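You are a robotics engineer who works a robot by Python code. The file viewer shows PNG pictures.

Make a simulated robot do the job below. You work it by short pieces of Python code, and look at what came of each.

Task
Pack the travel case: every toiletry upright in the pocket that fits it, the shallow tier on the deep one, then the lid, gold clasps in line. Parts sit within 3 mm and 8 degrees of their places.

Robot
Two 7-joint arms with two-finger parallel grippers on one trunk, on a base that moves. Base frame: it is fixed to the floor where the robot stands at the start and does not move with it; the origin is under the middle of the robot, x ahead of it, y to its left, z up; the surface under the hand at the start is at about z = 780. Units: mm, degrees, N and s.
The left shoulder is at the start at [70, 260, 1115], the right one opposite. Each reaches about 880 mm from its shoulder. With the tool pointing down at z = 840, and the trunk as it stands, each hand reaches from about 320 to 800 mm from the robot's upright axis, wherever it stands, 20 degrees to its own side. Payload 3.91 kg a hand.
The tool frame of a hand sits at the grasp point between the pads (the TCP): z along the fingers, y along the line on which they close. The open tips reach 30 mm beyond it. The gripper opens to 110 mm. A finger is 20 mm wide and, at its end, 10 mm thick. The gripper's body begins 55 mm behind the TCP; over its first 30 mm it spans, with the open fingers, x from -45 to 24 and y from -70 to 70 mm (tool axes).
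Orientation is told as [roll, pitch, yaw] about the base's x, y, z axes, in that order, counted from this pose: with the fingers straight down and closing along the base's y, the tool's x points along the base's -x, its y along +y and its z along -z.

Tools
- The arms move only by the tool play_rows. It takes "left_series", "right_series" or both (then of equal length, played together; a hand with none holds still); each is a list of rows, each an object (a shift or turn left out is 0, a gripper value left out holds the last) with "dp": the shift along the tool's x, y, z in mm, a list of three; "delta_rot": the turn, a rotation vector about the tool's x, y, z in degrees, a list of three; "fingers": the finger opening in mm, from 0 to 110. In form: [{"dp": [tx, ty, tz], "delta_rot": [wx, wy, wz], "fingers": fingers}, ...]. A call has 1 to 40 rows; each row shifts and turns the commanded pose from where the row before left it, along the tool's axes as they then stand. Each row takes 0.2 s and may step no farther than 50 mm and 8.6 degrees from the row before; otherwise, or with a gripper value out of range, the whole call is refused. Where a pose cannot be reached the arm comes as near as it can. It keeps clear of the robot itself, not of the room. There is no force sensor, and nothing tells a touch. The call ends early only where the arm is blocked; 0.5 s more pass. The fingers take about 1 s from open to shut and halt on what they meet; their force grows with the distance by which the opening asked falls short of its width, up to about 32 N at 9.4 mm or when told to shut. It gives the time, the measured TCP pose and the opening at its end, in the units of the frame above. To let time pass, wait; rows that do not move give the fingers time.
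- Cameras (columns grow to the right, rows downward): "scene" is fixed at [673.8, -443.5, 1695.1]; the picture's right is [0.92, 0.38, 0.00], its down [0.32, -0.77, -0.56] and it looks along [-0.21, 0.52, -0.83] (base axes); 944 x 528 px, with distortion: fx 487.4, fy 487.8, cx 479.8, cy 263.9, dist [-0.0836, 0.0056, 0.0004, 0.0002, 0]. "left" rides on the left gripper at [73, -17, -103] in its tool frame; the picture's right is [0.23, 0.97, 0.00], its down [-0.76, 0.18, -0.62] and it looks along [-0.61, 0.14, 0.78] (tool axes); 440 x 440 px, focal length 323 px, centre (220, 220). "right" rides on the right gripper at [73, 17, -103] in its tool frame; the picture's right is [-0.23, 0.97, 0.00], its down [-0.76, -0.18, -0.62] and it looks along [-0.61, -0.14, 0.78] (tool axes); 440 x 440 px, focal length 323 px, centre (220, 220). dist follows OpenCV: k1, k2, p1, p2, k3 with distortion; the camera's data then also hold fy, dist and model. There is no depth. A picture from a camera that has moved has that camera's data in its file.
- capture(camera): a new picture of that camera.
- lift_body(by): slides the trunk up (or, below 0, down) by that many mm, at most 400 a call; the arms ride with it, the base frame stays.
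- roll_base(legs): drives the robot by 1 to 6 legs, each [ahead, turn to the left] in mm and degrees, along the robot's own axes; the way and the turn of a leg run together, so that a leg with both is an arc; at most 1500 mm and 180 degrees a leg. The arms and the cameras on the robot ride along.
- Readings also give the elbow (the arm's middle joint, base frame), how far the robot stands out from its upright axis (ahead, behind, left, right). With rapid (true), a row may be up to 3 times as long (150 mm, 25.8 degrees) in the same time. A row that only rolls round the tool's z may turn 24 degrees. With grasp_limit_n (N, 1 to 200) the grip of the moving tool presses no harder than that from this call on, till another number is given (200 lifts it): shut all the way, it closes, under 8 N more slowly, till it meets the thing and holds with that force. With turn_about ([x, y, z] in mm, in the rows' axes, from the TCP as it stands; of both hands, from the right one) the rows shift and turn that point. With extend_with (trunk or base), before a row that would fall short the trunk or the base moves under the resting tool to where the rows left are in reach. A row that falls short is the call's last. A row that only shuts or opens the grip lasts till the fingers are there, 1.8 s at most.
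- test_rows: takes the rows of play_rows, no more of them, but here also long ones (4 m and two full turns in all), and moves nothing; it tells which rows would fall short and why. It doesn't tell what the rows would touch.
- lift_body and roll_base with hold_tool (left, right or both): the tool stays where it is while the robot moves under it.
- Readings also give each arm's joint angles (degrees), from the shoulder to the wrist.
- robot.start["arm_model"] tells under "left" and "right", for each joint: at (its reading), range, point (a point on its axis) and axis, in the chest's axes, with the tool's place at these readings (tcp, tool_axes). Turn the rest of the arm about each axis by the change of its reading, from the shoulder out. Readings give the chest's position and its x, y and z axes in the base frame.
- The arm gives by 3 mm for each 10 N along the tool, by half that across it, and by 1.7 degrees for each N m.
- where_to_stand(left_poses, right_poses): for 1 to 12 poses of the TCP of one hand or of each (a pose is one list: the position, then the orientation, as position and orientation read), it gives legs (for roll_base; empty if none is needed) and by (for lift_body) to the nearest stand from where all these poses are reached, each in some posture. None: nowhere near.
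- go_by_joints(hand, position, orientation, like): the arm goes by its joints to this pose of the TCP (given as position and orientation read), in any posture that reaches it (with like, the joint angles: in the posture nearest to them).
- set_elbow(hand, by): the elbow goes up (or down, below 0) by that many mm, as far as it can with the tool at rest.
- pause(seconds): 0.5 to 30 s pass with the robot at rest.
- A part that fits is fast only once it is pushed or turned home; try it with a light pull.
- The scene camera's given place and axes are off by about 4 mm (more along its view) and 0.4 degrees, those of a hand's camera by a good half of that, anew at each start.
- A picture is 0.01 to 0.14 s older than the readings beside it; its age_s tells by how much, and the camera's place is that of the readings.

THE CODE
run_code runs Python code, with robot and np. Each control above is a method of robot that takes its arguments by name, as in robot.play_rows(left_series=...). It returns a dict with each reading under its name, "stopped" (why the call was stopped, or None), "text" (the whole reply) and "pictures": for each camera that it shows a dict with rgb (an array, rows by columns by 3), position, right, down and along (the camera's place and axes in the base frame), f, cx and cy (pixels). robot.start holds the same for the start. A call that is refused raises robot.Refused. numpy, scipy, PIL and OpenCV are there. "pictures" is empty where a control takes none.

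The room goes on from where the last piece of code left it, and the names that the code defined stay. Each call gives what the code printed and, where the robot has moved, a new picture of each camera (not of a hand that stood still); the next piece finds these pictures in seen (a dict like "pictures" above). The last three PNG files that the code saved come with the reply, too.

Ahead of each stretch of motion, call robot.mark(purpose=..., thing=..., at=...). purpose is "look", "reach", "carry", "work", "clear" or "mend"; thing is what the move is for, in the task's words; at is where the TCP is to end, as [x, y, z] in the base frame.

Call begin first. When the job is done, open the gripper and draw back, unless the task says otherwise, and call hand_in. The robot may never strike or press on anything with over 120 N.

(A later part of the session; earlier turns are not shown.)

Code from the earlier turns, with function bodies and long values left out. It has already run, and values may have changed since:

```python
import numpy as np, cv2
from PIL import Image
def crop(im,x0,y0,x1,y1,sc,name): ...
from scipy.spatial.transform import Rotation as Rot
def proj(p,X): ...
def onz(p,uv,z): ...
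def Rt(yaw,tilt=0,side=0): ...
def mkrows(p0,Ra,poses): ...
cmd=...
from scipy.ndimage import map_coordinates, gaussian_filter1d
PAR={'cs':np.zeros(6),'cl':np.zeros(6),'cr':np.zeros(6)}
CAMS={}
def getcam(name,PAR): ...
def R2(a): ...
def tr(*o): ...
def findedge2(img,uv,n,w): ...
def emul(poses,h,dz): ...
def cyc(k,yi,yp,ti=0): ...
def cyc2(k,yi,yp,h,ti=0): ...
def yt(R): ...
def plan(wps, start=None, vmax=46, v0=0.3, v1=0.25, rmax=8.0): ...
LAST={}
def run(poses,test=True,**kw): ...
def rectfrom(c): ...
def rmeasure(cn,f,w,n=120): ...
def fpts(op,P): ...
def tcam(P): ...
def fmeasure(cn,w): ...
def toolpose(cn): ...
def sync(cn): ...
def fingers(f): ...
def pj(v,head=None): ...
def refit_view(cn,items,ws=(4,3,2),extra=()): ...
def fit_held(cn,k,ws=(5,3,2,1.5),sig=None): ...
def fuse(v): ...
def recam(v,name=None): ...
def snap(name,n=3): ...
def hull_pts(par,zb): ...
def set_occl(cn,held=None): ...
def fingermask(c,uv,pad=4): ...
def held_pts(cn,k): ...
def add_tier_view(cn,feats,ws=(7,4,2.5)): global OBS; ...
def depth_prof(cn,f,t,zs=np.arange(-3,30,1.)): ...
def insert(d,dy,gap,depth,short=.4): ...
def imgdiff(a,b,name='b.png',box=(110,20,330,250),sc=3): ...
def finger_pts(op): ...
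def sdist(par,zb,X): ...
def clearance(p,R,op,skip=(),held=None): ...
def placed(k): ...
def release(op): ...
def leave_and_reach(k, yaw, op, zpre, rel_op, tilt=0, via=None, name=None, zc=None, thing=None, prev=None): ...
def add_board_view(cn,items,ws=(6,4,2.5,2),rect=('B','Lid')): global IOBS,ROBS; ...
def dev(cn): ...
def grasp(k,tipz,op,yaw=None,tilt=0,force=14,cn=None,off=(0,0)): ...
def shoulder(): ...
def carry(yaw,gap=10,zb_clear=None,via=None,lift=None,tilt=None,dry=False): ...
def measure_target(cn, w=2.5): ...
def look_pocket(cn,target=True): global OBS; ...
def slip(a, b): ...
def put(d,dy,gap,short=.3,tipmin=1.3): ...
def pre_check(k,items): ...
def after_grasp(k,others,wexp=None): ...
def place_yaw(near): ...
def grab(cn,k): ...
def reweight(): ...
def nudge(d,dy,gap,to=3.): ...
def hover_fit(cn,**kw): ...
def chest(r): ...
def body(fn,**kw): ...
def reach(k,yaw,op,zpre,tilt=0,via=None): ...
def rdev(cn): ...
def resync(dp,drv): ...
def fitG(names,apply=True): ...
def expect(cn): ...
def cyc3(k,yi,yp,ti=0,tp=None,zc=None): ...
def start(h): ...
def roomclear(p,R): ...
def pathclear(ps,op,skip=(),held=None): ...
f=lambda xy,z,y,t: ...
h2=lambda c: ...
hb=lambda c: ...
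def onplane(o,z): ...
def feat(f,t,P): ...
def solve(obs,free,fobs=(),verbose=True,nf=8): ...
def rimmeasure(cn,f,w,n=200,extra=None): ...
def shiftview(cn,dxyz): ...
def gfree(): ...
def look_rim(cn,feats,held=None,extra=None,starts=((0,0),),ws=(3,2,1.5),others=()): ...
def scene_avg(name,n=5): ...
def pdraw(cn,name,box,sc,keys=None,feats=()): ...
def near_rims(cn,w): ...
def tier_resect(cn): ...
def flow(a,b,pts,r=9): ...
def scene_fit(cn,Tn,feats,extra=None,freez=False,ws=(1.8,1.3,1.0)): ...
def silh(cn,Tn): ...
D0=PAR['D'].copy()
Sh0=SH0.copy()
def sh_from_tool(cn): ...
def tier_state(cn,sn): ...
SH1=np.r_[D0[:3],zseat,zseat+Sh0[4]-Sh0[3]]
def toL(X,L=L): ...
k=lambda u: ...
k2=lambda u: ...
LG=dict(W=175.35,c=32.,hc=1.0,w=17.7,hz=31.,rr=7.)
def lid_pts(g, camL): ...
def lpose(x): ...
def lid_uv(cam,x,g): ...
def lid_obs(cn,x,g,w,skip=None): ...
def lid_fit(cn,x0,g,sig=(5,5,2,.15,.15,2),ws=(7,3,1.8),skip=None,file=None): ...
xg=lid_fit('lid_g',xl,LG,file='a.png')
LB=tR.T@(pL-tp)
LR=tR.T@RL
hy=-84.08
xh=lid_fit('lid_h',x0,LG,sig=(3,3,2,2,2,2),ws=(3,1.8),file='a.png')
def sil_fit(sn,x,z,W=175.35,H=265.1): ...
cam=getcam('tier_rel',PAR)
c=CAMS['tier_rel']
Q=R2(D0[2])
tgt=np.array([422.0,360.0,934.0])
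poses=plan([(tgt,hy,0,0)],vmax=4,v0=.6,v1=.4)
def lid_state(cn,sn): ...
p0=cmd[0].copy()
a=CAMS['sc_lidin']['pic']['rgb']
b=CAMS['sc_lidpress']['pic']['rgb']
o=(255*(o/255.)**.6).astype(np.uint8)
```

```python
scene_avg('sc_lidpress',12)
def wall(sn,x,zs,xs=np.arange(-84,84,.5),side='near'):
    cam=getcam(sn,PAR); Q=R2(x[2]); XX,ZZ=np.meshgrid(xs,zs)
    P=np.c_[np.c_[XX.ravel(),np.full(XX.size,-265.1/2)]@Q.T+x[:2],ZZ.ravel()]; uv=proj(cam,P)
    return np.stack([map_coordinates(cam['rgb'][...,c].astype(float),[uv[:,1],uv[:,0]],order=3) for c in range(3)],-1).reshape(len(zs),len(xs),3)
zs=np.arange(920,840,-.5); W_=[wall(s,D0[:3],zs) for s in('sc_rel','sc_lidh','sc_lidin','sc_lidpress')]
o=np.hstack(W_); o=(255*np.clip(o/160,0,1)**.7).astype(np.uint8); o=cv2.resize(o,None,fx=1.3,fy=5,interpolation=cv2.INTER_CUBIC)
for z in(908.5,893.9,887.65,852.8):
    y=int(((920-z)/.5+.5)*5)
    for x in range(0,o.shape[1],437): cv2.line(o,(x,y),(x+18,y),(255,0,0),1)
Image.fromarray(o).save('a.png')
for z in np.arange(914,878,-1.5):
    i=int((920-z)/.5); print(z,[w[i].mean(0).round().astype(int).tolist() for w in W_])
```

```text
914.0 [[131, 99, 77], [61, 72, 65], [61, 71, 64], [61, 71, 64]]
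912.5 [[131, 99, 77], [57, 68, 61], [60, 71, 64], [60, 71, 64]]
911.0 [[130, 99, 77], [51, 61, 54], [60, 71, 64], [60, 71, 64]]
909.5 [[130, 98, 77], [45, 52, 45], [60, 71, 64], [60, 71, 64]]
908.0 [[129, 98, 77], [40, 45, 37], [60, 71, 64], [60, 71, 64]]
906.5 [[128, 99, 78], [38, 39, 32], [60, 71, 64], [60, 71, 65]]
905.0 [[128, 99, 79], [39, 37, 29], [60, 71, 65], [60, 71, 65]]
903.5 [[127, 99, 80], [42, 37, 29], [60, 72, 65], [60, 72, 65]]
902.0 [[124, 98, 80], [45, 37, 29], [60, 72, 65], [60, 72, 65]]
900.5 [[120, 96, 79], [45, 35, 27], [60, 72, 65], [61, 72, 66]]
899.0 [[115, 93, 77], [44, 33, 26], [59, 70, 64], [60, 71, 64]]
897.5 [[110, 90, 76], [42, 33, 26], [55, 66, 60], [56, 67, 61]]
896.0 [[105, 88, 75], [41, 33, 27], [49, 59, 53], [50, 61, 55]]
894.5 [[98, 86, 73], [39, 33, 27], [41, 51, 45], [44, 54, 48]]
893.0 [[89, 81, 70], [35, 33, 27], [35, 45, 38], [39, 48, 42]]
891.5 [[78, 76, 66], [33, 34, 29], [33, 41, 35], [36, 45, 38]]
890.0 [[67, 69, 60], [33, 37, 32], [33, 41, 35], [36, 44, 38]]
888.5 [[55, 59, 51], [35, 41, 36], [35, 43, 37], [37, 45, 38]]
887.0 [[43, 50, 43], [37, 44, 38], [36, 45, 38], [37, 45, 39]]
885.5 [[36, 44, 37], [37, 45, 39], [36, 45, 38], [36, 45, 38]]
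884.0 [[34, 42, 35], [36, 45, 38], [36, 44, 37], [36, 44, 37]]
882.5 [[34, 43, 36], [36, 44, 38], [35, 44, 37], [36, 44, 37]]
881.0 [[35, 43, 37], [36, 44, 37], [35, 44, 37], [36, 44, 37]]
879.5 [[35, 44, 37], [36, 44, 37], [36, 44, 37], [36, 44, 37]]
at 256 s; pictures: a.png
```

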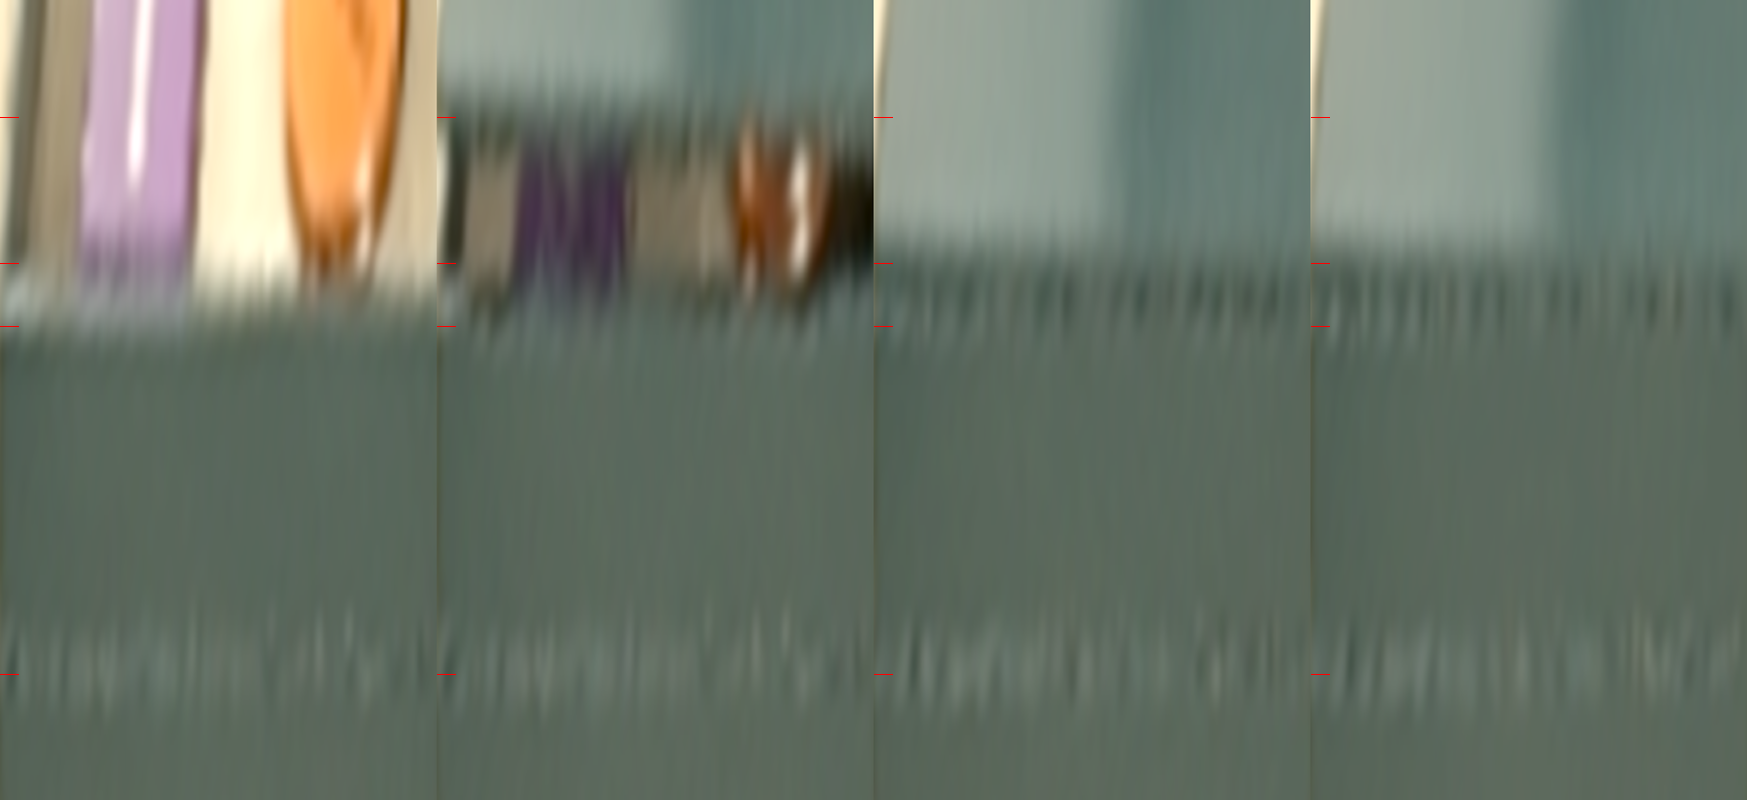

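```python
Q=R2(D0[2]); CL=np.array([[*(D0[:2]+Q@[-89,0]),z] for z in(894,875,835)])
p1=np.array([422.3,360.5,933.8]); tc=tcam(PAR)
print(LAST['chest position'],LAST.get('left_elbow'))
for end,yw in [((300,372,1020),hy),((280,372,1020),hy),((260,372,1010),hy),((280,372,1020),hy+15),((280,400,1020),hy),((280,340,1020),hy+20)]:
    poses=[(p1,cmd[1],44),(p1,cmd[1],None)]+plan([((p1[0],p1[1],1015),hy,0,35),(end,yw,0,0,70)],start=[p1,cmd[1]],vmax=40,v0=.2,v1=.25)
    R=Rt(yw); Rc=tc['Rc']@R.T; cam=dict(tc); cam.update(position=np.array(end)+R@tc['position'],Rc=Rc,right=Rc[0],down=Rc[1],along=Rc[2])
    print(end,round(yw),len(poses),robot.test_rows(left_series=mkrows(cmd[0],cmd[1],poses))['text'][:150],proj(cam,CL).round().tolist())
```

```text
[-1.2, -0.1, 1326.3] [310.4, 527.7, 1322.4]
(300, 372, 1020) -84 10 left hand would fall short: row 7, 8, 9, 10 (row 7: joint 4 at its end (1 is at the shoulder); short by 7.0 mm and 0.0 degrees; the last pose is in re [[253.0, 140.0], [251.0, 130.0], [248.0, 112.0]]
(280, 372, 1020) -84 10 left hand would fall short: row 7, 8, 9, 10 (row 7: joint 4 at its end (1 is at the shoulder); short by 17.0 mm and 0.0 degrees; the last pose is in r [[277.0, 148.0], [274.0, 138.0], [268.0, 119.0]]
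(260, 372, 1010) -84 11 left hand would fall short: row 7, 8, 9, 10, 11 (row 7: joint 4 at its end (1 is at the shoulder); short by 8.0 mm and 0.0 degrees; the last pose is i [[303.0, 162.0], [298.0, 151.0], [290.0, 130.0]]
(280, 372, 1020) -69 10 left hand would fall short: row 7, 8, 9, 10 (row 7: joint 4 at its end (1 is at the shoulder); short by 17.0 mm and 2.0 degrees; the last pose is in r [[262.0, 160.0], [259.0, 149.0], [255.0, 130.0]]
(280, 400, 1020) -84 11 left hand would fall short: row 10 (row 10: joint 4 at its end (1 is at the shoulder); short by 20.0 mm and 0.0 degrees; the last pose is in reach wit [[262.0, 178.0], [260.0, 167.0], [256.0, 146.0]]
(280, 340, 1020) -64 11 left hand would fall short: row 7, 8, 9, 10, 11 (row 7: joint 4 at its end (1 is at the shoulder); short by 18.0 mm and 3.0 degrees; the last pose is  [[286.0, 134.0], [282.0, 124.0], [275.0, 106.0]]
at 256 s; pictures: scene
```

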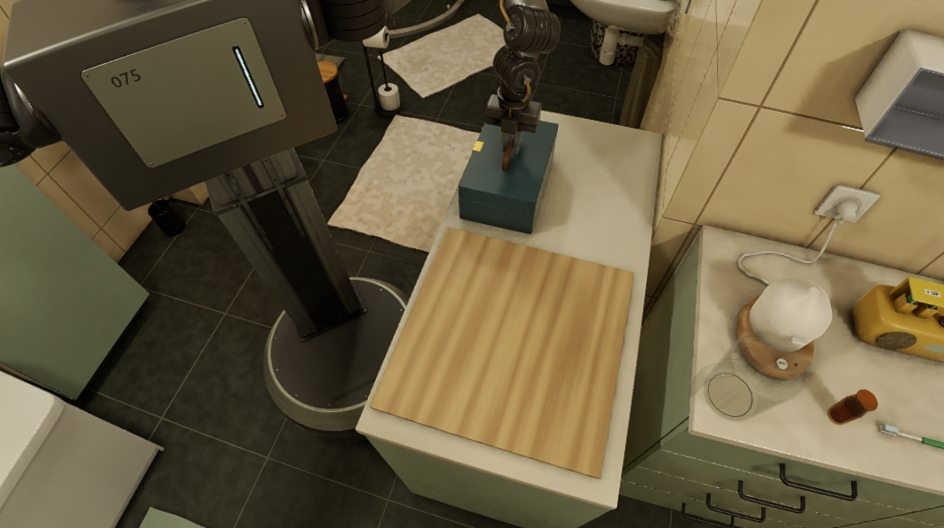

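```python
for end in [(422,360,1050),(440,360,1060),(460,350,1060),(480,340,1070)]:
    poses=[(p1,cmd[1],44),(p1,cmd[1],None)]+plan([((p1[0],p1[1],1010),hy,0,30),(end,hy,0,0,70)],start=[p1,cmd[1]],vmax=40,v0=.2,v1=.25)
    print(end,len(poses),robot.test_rows(left_series=mkrows(cmd[0],cmd[1],poses))['text'][:170])
X=np.array([[*(D0[:2]+Q@[-89,0]),840]]); tiles=[]
for cn in CAMS:
    if CAMS[cn]['kind']=='cs' or cn.startswith(('tier','lid')): continue
    cam=getcam(cn,PAR); uv=proj(cam,X)[0]; d=(X[0]-cam['position'])
    if d@cam['along']>30 and 25<uv[0]<415 and 25<uv[1]<230 and np.linalg.norm(d)<450:
        x0,y0=int(np.clip(uv[0]-70,0,300)),int(np.clip(uv[1]-70,0,300)); o=cv2.resize(cam['rgb'][y0:y0+140,x0:x0+140],None,fx=3,fy=3,interpolation=cv2.INTER_CUBIC)
        cv2.circle(o,(int((uv[0]-x0)*3),int((uv[1]-y0)*3)),14,(255,0,0),1); cv2.putText(o,cn,(5,410),0,.7,(255,255,0),2); tiles.append((((cam['position'][:2]-D0[:2])@Q)[0],o))
tiles=[t[1] for t in sorted(tiles,key=lambda t:t[0])][:6]; print(len(tiles))
while len(tiles)%3: tiles.append(tiles[0]*0)
Image.fromarray(np.vstack([np.hstack(tiles[i:i+3]) for i in range(0,len(tiles),3)])).save('a.png')
```

```text
(422, 360, 1050) 8 every row is in reach
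(440, 360, 1060) 8 every row is in reach
(460, 350, 1060) 9 every row is in reach
(480, 340, 1070) 9 every row is in reach
3
at 256 s; pictures: scene, a.png
```

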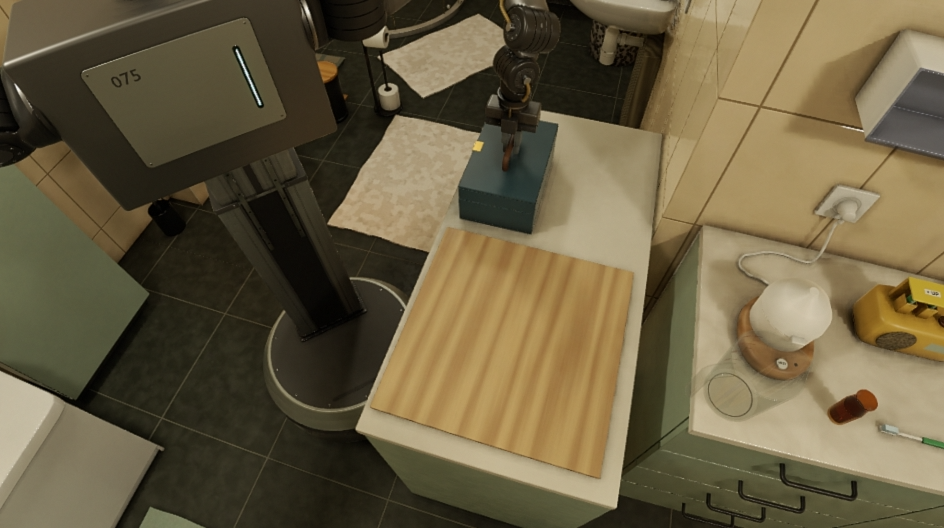

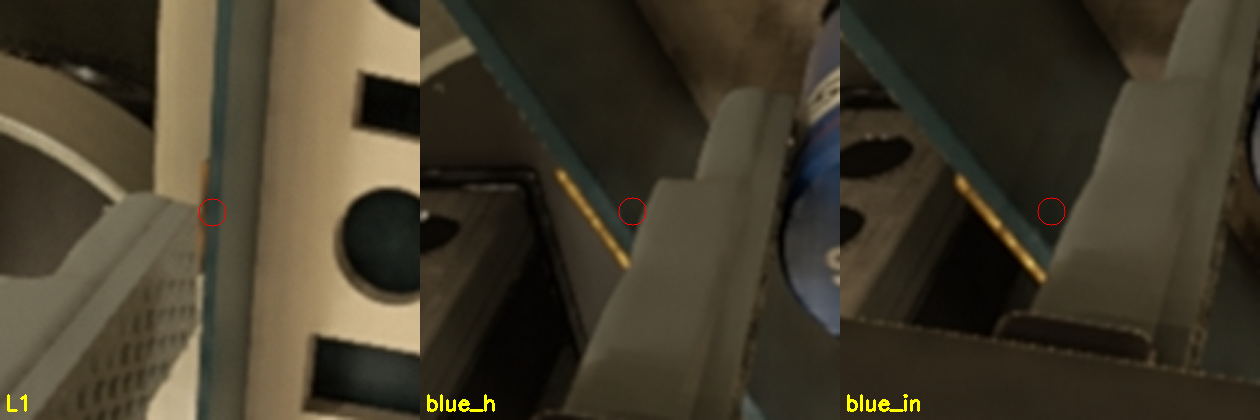

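```python
end=np.array([428.,360.,1065.])
robot.mark(purpose='clear',thing='lid',at=end.tolist())
poses=[(p1,cmd[1],60),(p1,cmd[1],None),(p1,cmd[1],None)]+plan([((p1[0],p1[1],1010),hy,0,30),(end,hy,0,0)],start=[p1,cmd[1]],vmax=40,v0=.2,v1=.25)
r=run(poses)
snap('final'); scene_avg('sc_final',10)
xf=lid_fit('final',np.array([422.5,361.3,893.8,-.1,.35,6.05]),LG,sig=(4,4,3,.3,.3,2),ws=(3,1.8),file='a.png')
print('lid minus deep tier',(xf[:2]-D0[:2]).round(2),'yaw %.2f'%(xf[5]-D0[2]),'top above rim %.1f'%(xf[2]-SH1[4]))
print('scene',sil_fit('sc_final',D0[:3],893.8),'rim was',sil_fit('sc_rel',D0[:3],SH1[4]))
crop(CAMS['sc_final']['pic']['rgb'],445,95,575,245,7,'b.png')
a=CAMS['S']['pic']['rgb']; b=CAMS['sc_final']['pic']['rgb']; Image.fromarray(np.vstack([a,b])).save('c.png')
```

```text
9 rows; stopped None pos [ 428.5  362.3 1066.3] err [0.5 2.3 1.3] [-0.1  -0.01 -0.02] open 60.3 q [63, 126, -83, 141, -68, -2, 60]
final lid [4.2208e+02 3.6030e+02 8.9258e+02 1.8000e-01 3.3000e-01 6.0400e+00] sd [0.06 0.21 0.25 0.27 0.09 0.09] {np.str_('l'): (19, 0.17, 0.17), np.str_('r'): (31, -0.03, 0.06), np.str_('c+'): (10, -0.33, 0.33), np.str_('c-'): (10, 0.41, 0.41), np.str_('cx'): (10, -0.25, 0.25), np.str_('b'): (60, 0.02, 0.27)}
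lid minus deep tier [-0.5  -1.04] yaw 0.03 top above rim 4.9
scene {'left': (0.63, 0.77), 'far': (1.64, 0.22), 'right': (1.63, 0.78)} rim was {'left': (-0.87, 1.09), 'far': (0.91, 0.18), 'right': (1.39, 0.38)}
at 258 s; pictures: scene, left, a.png, b.png, c.png
```

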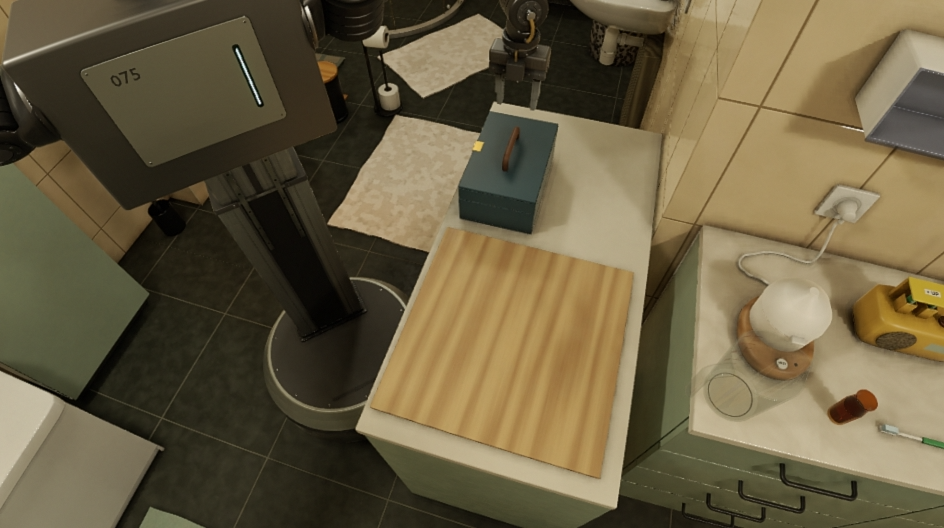

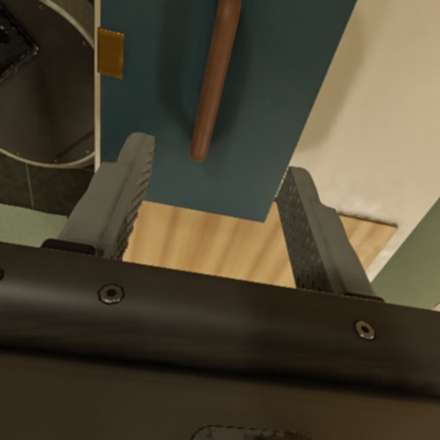

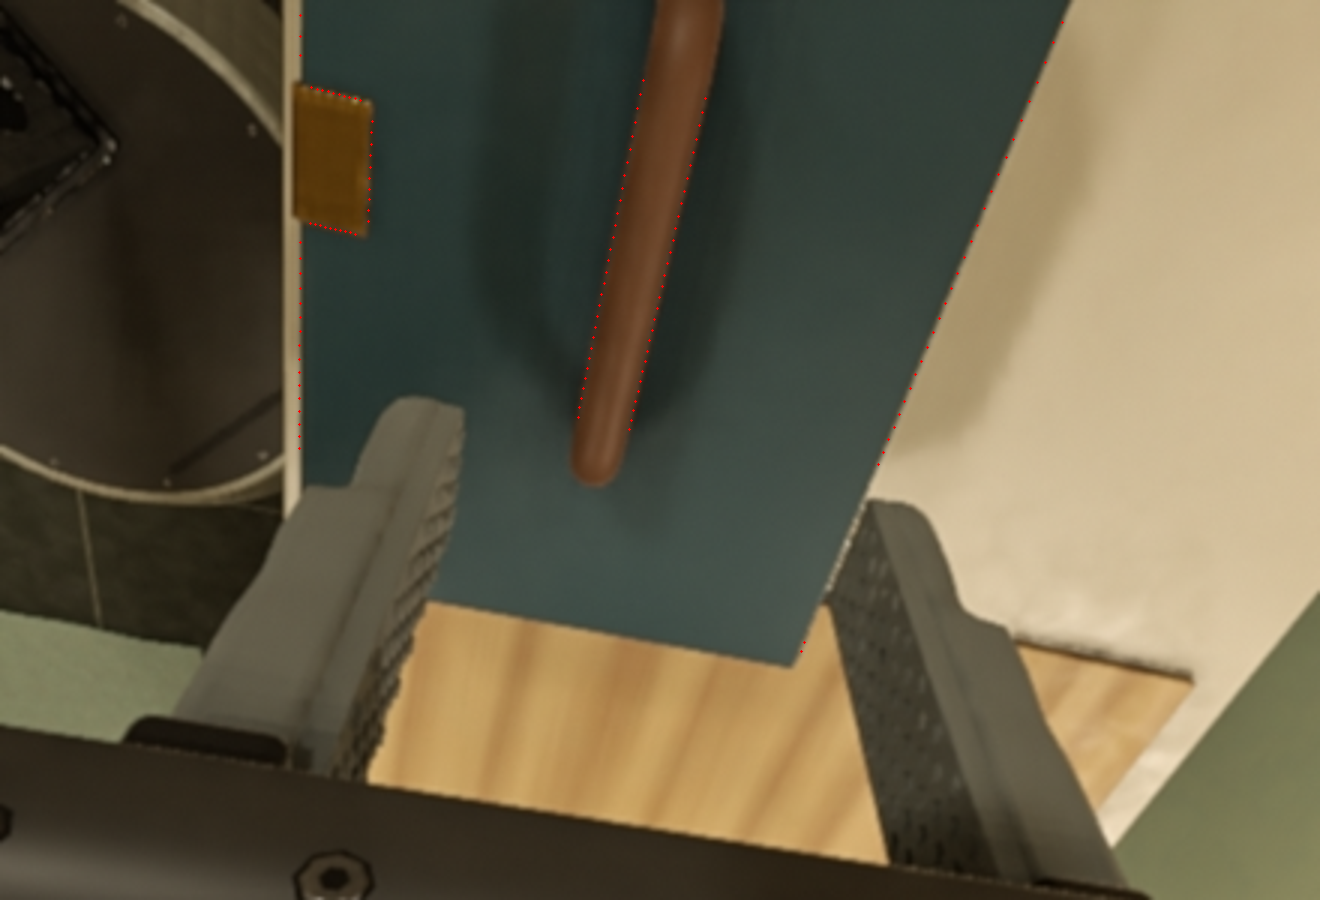

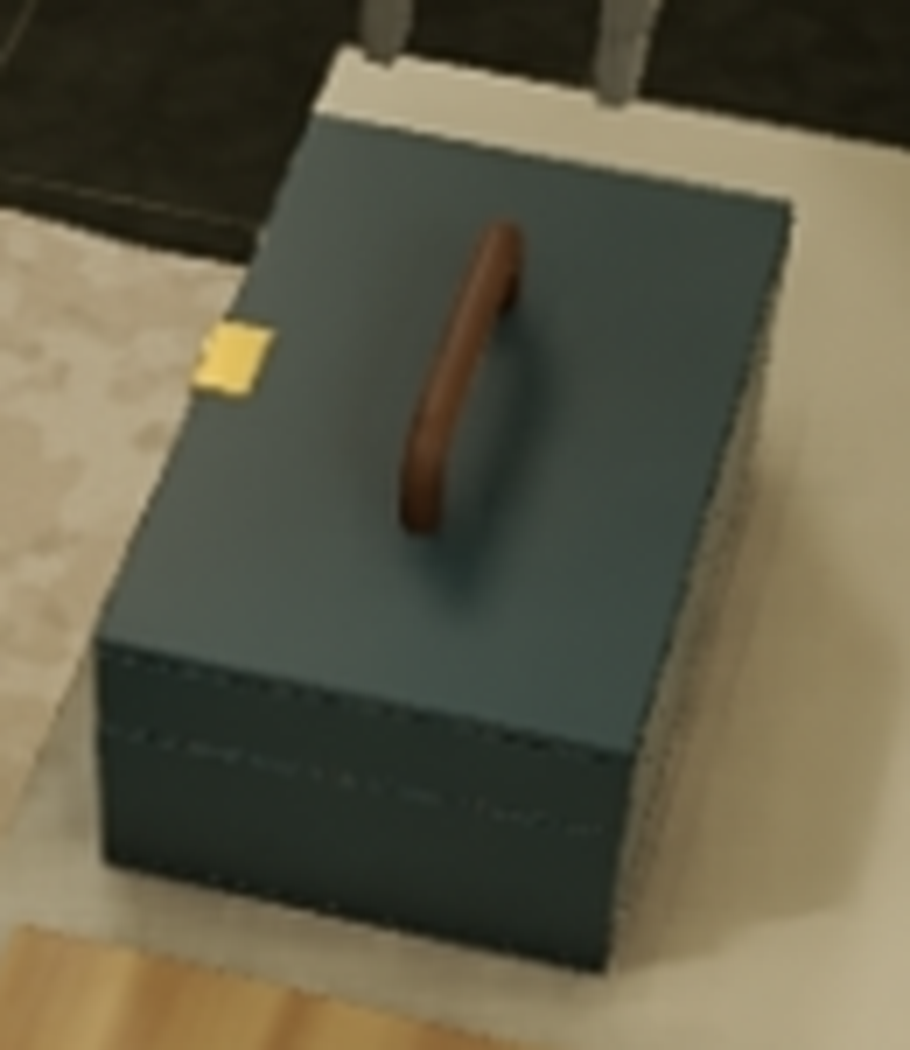

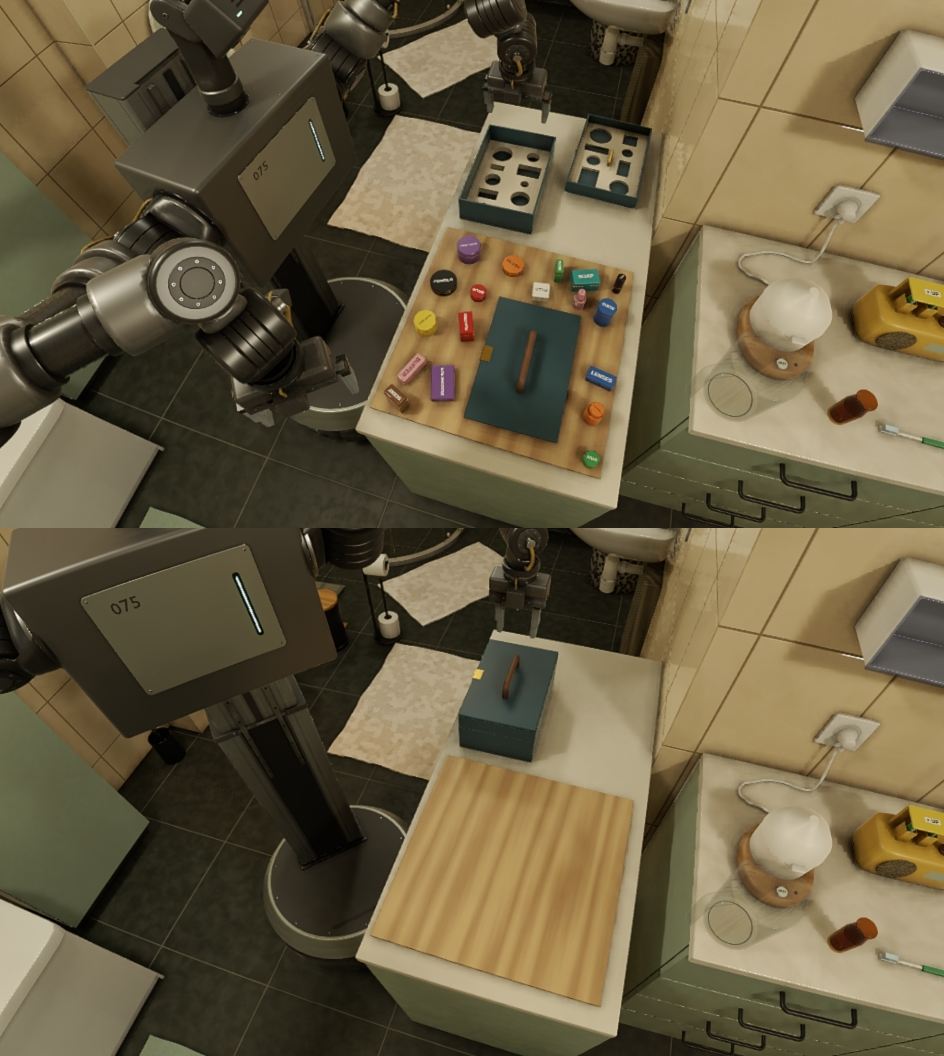

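Request:
hand_in()

```text
Handed in.
```

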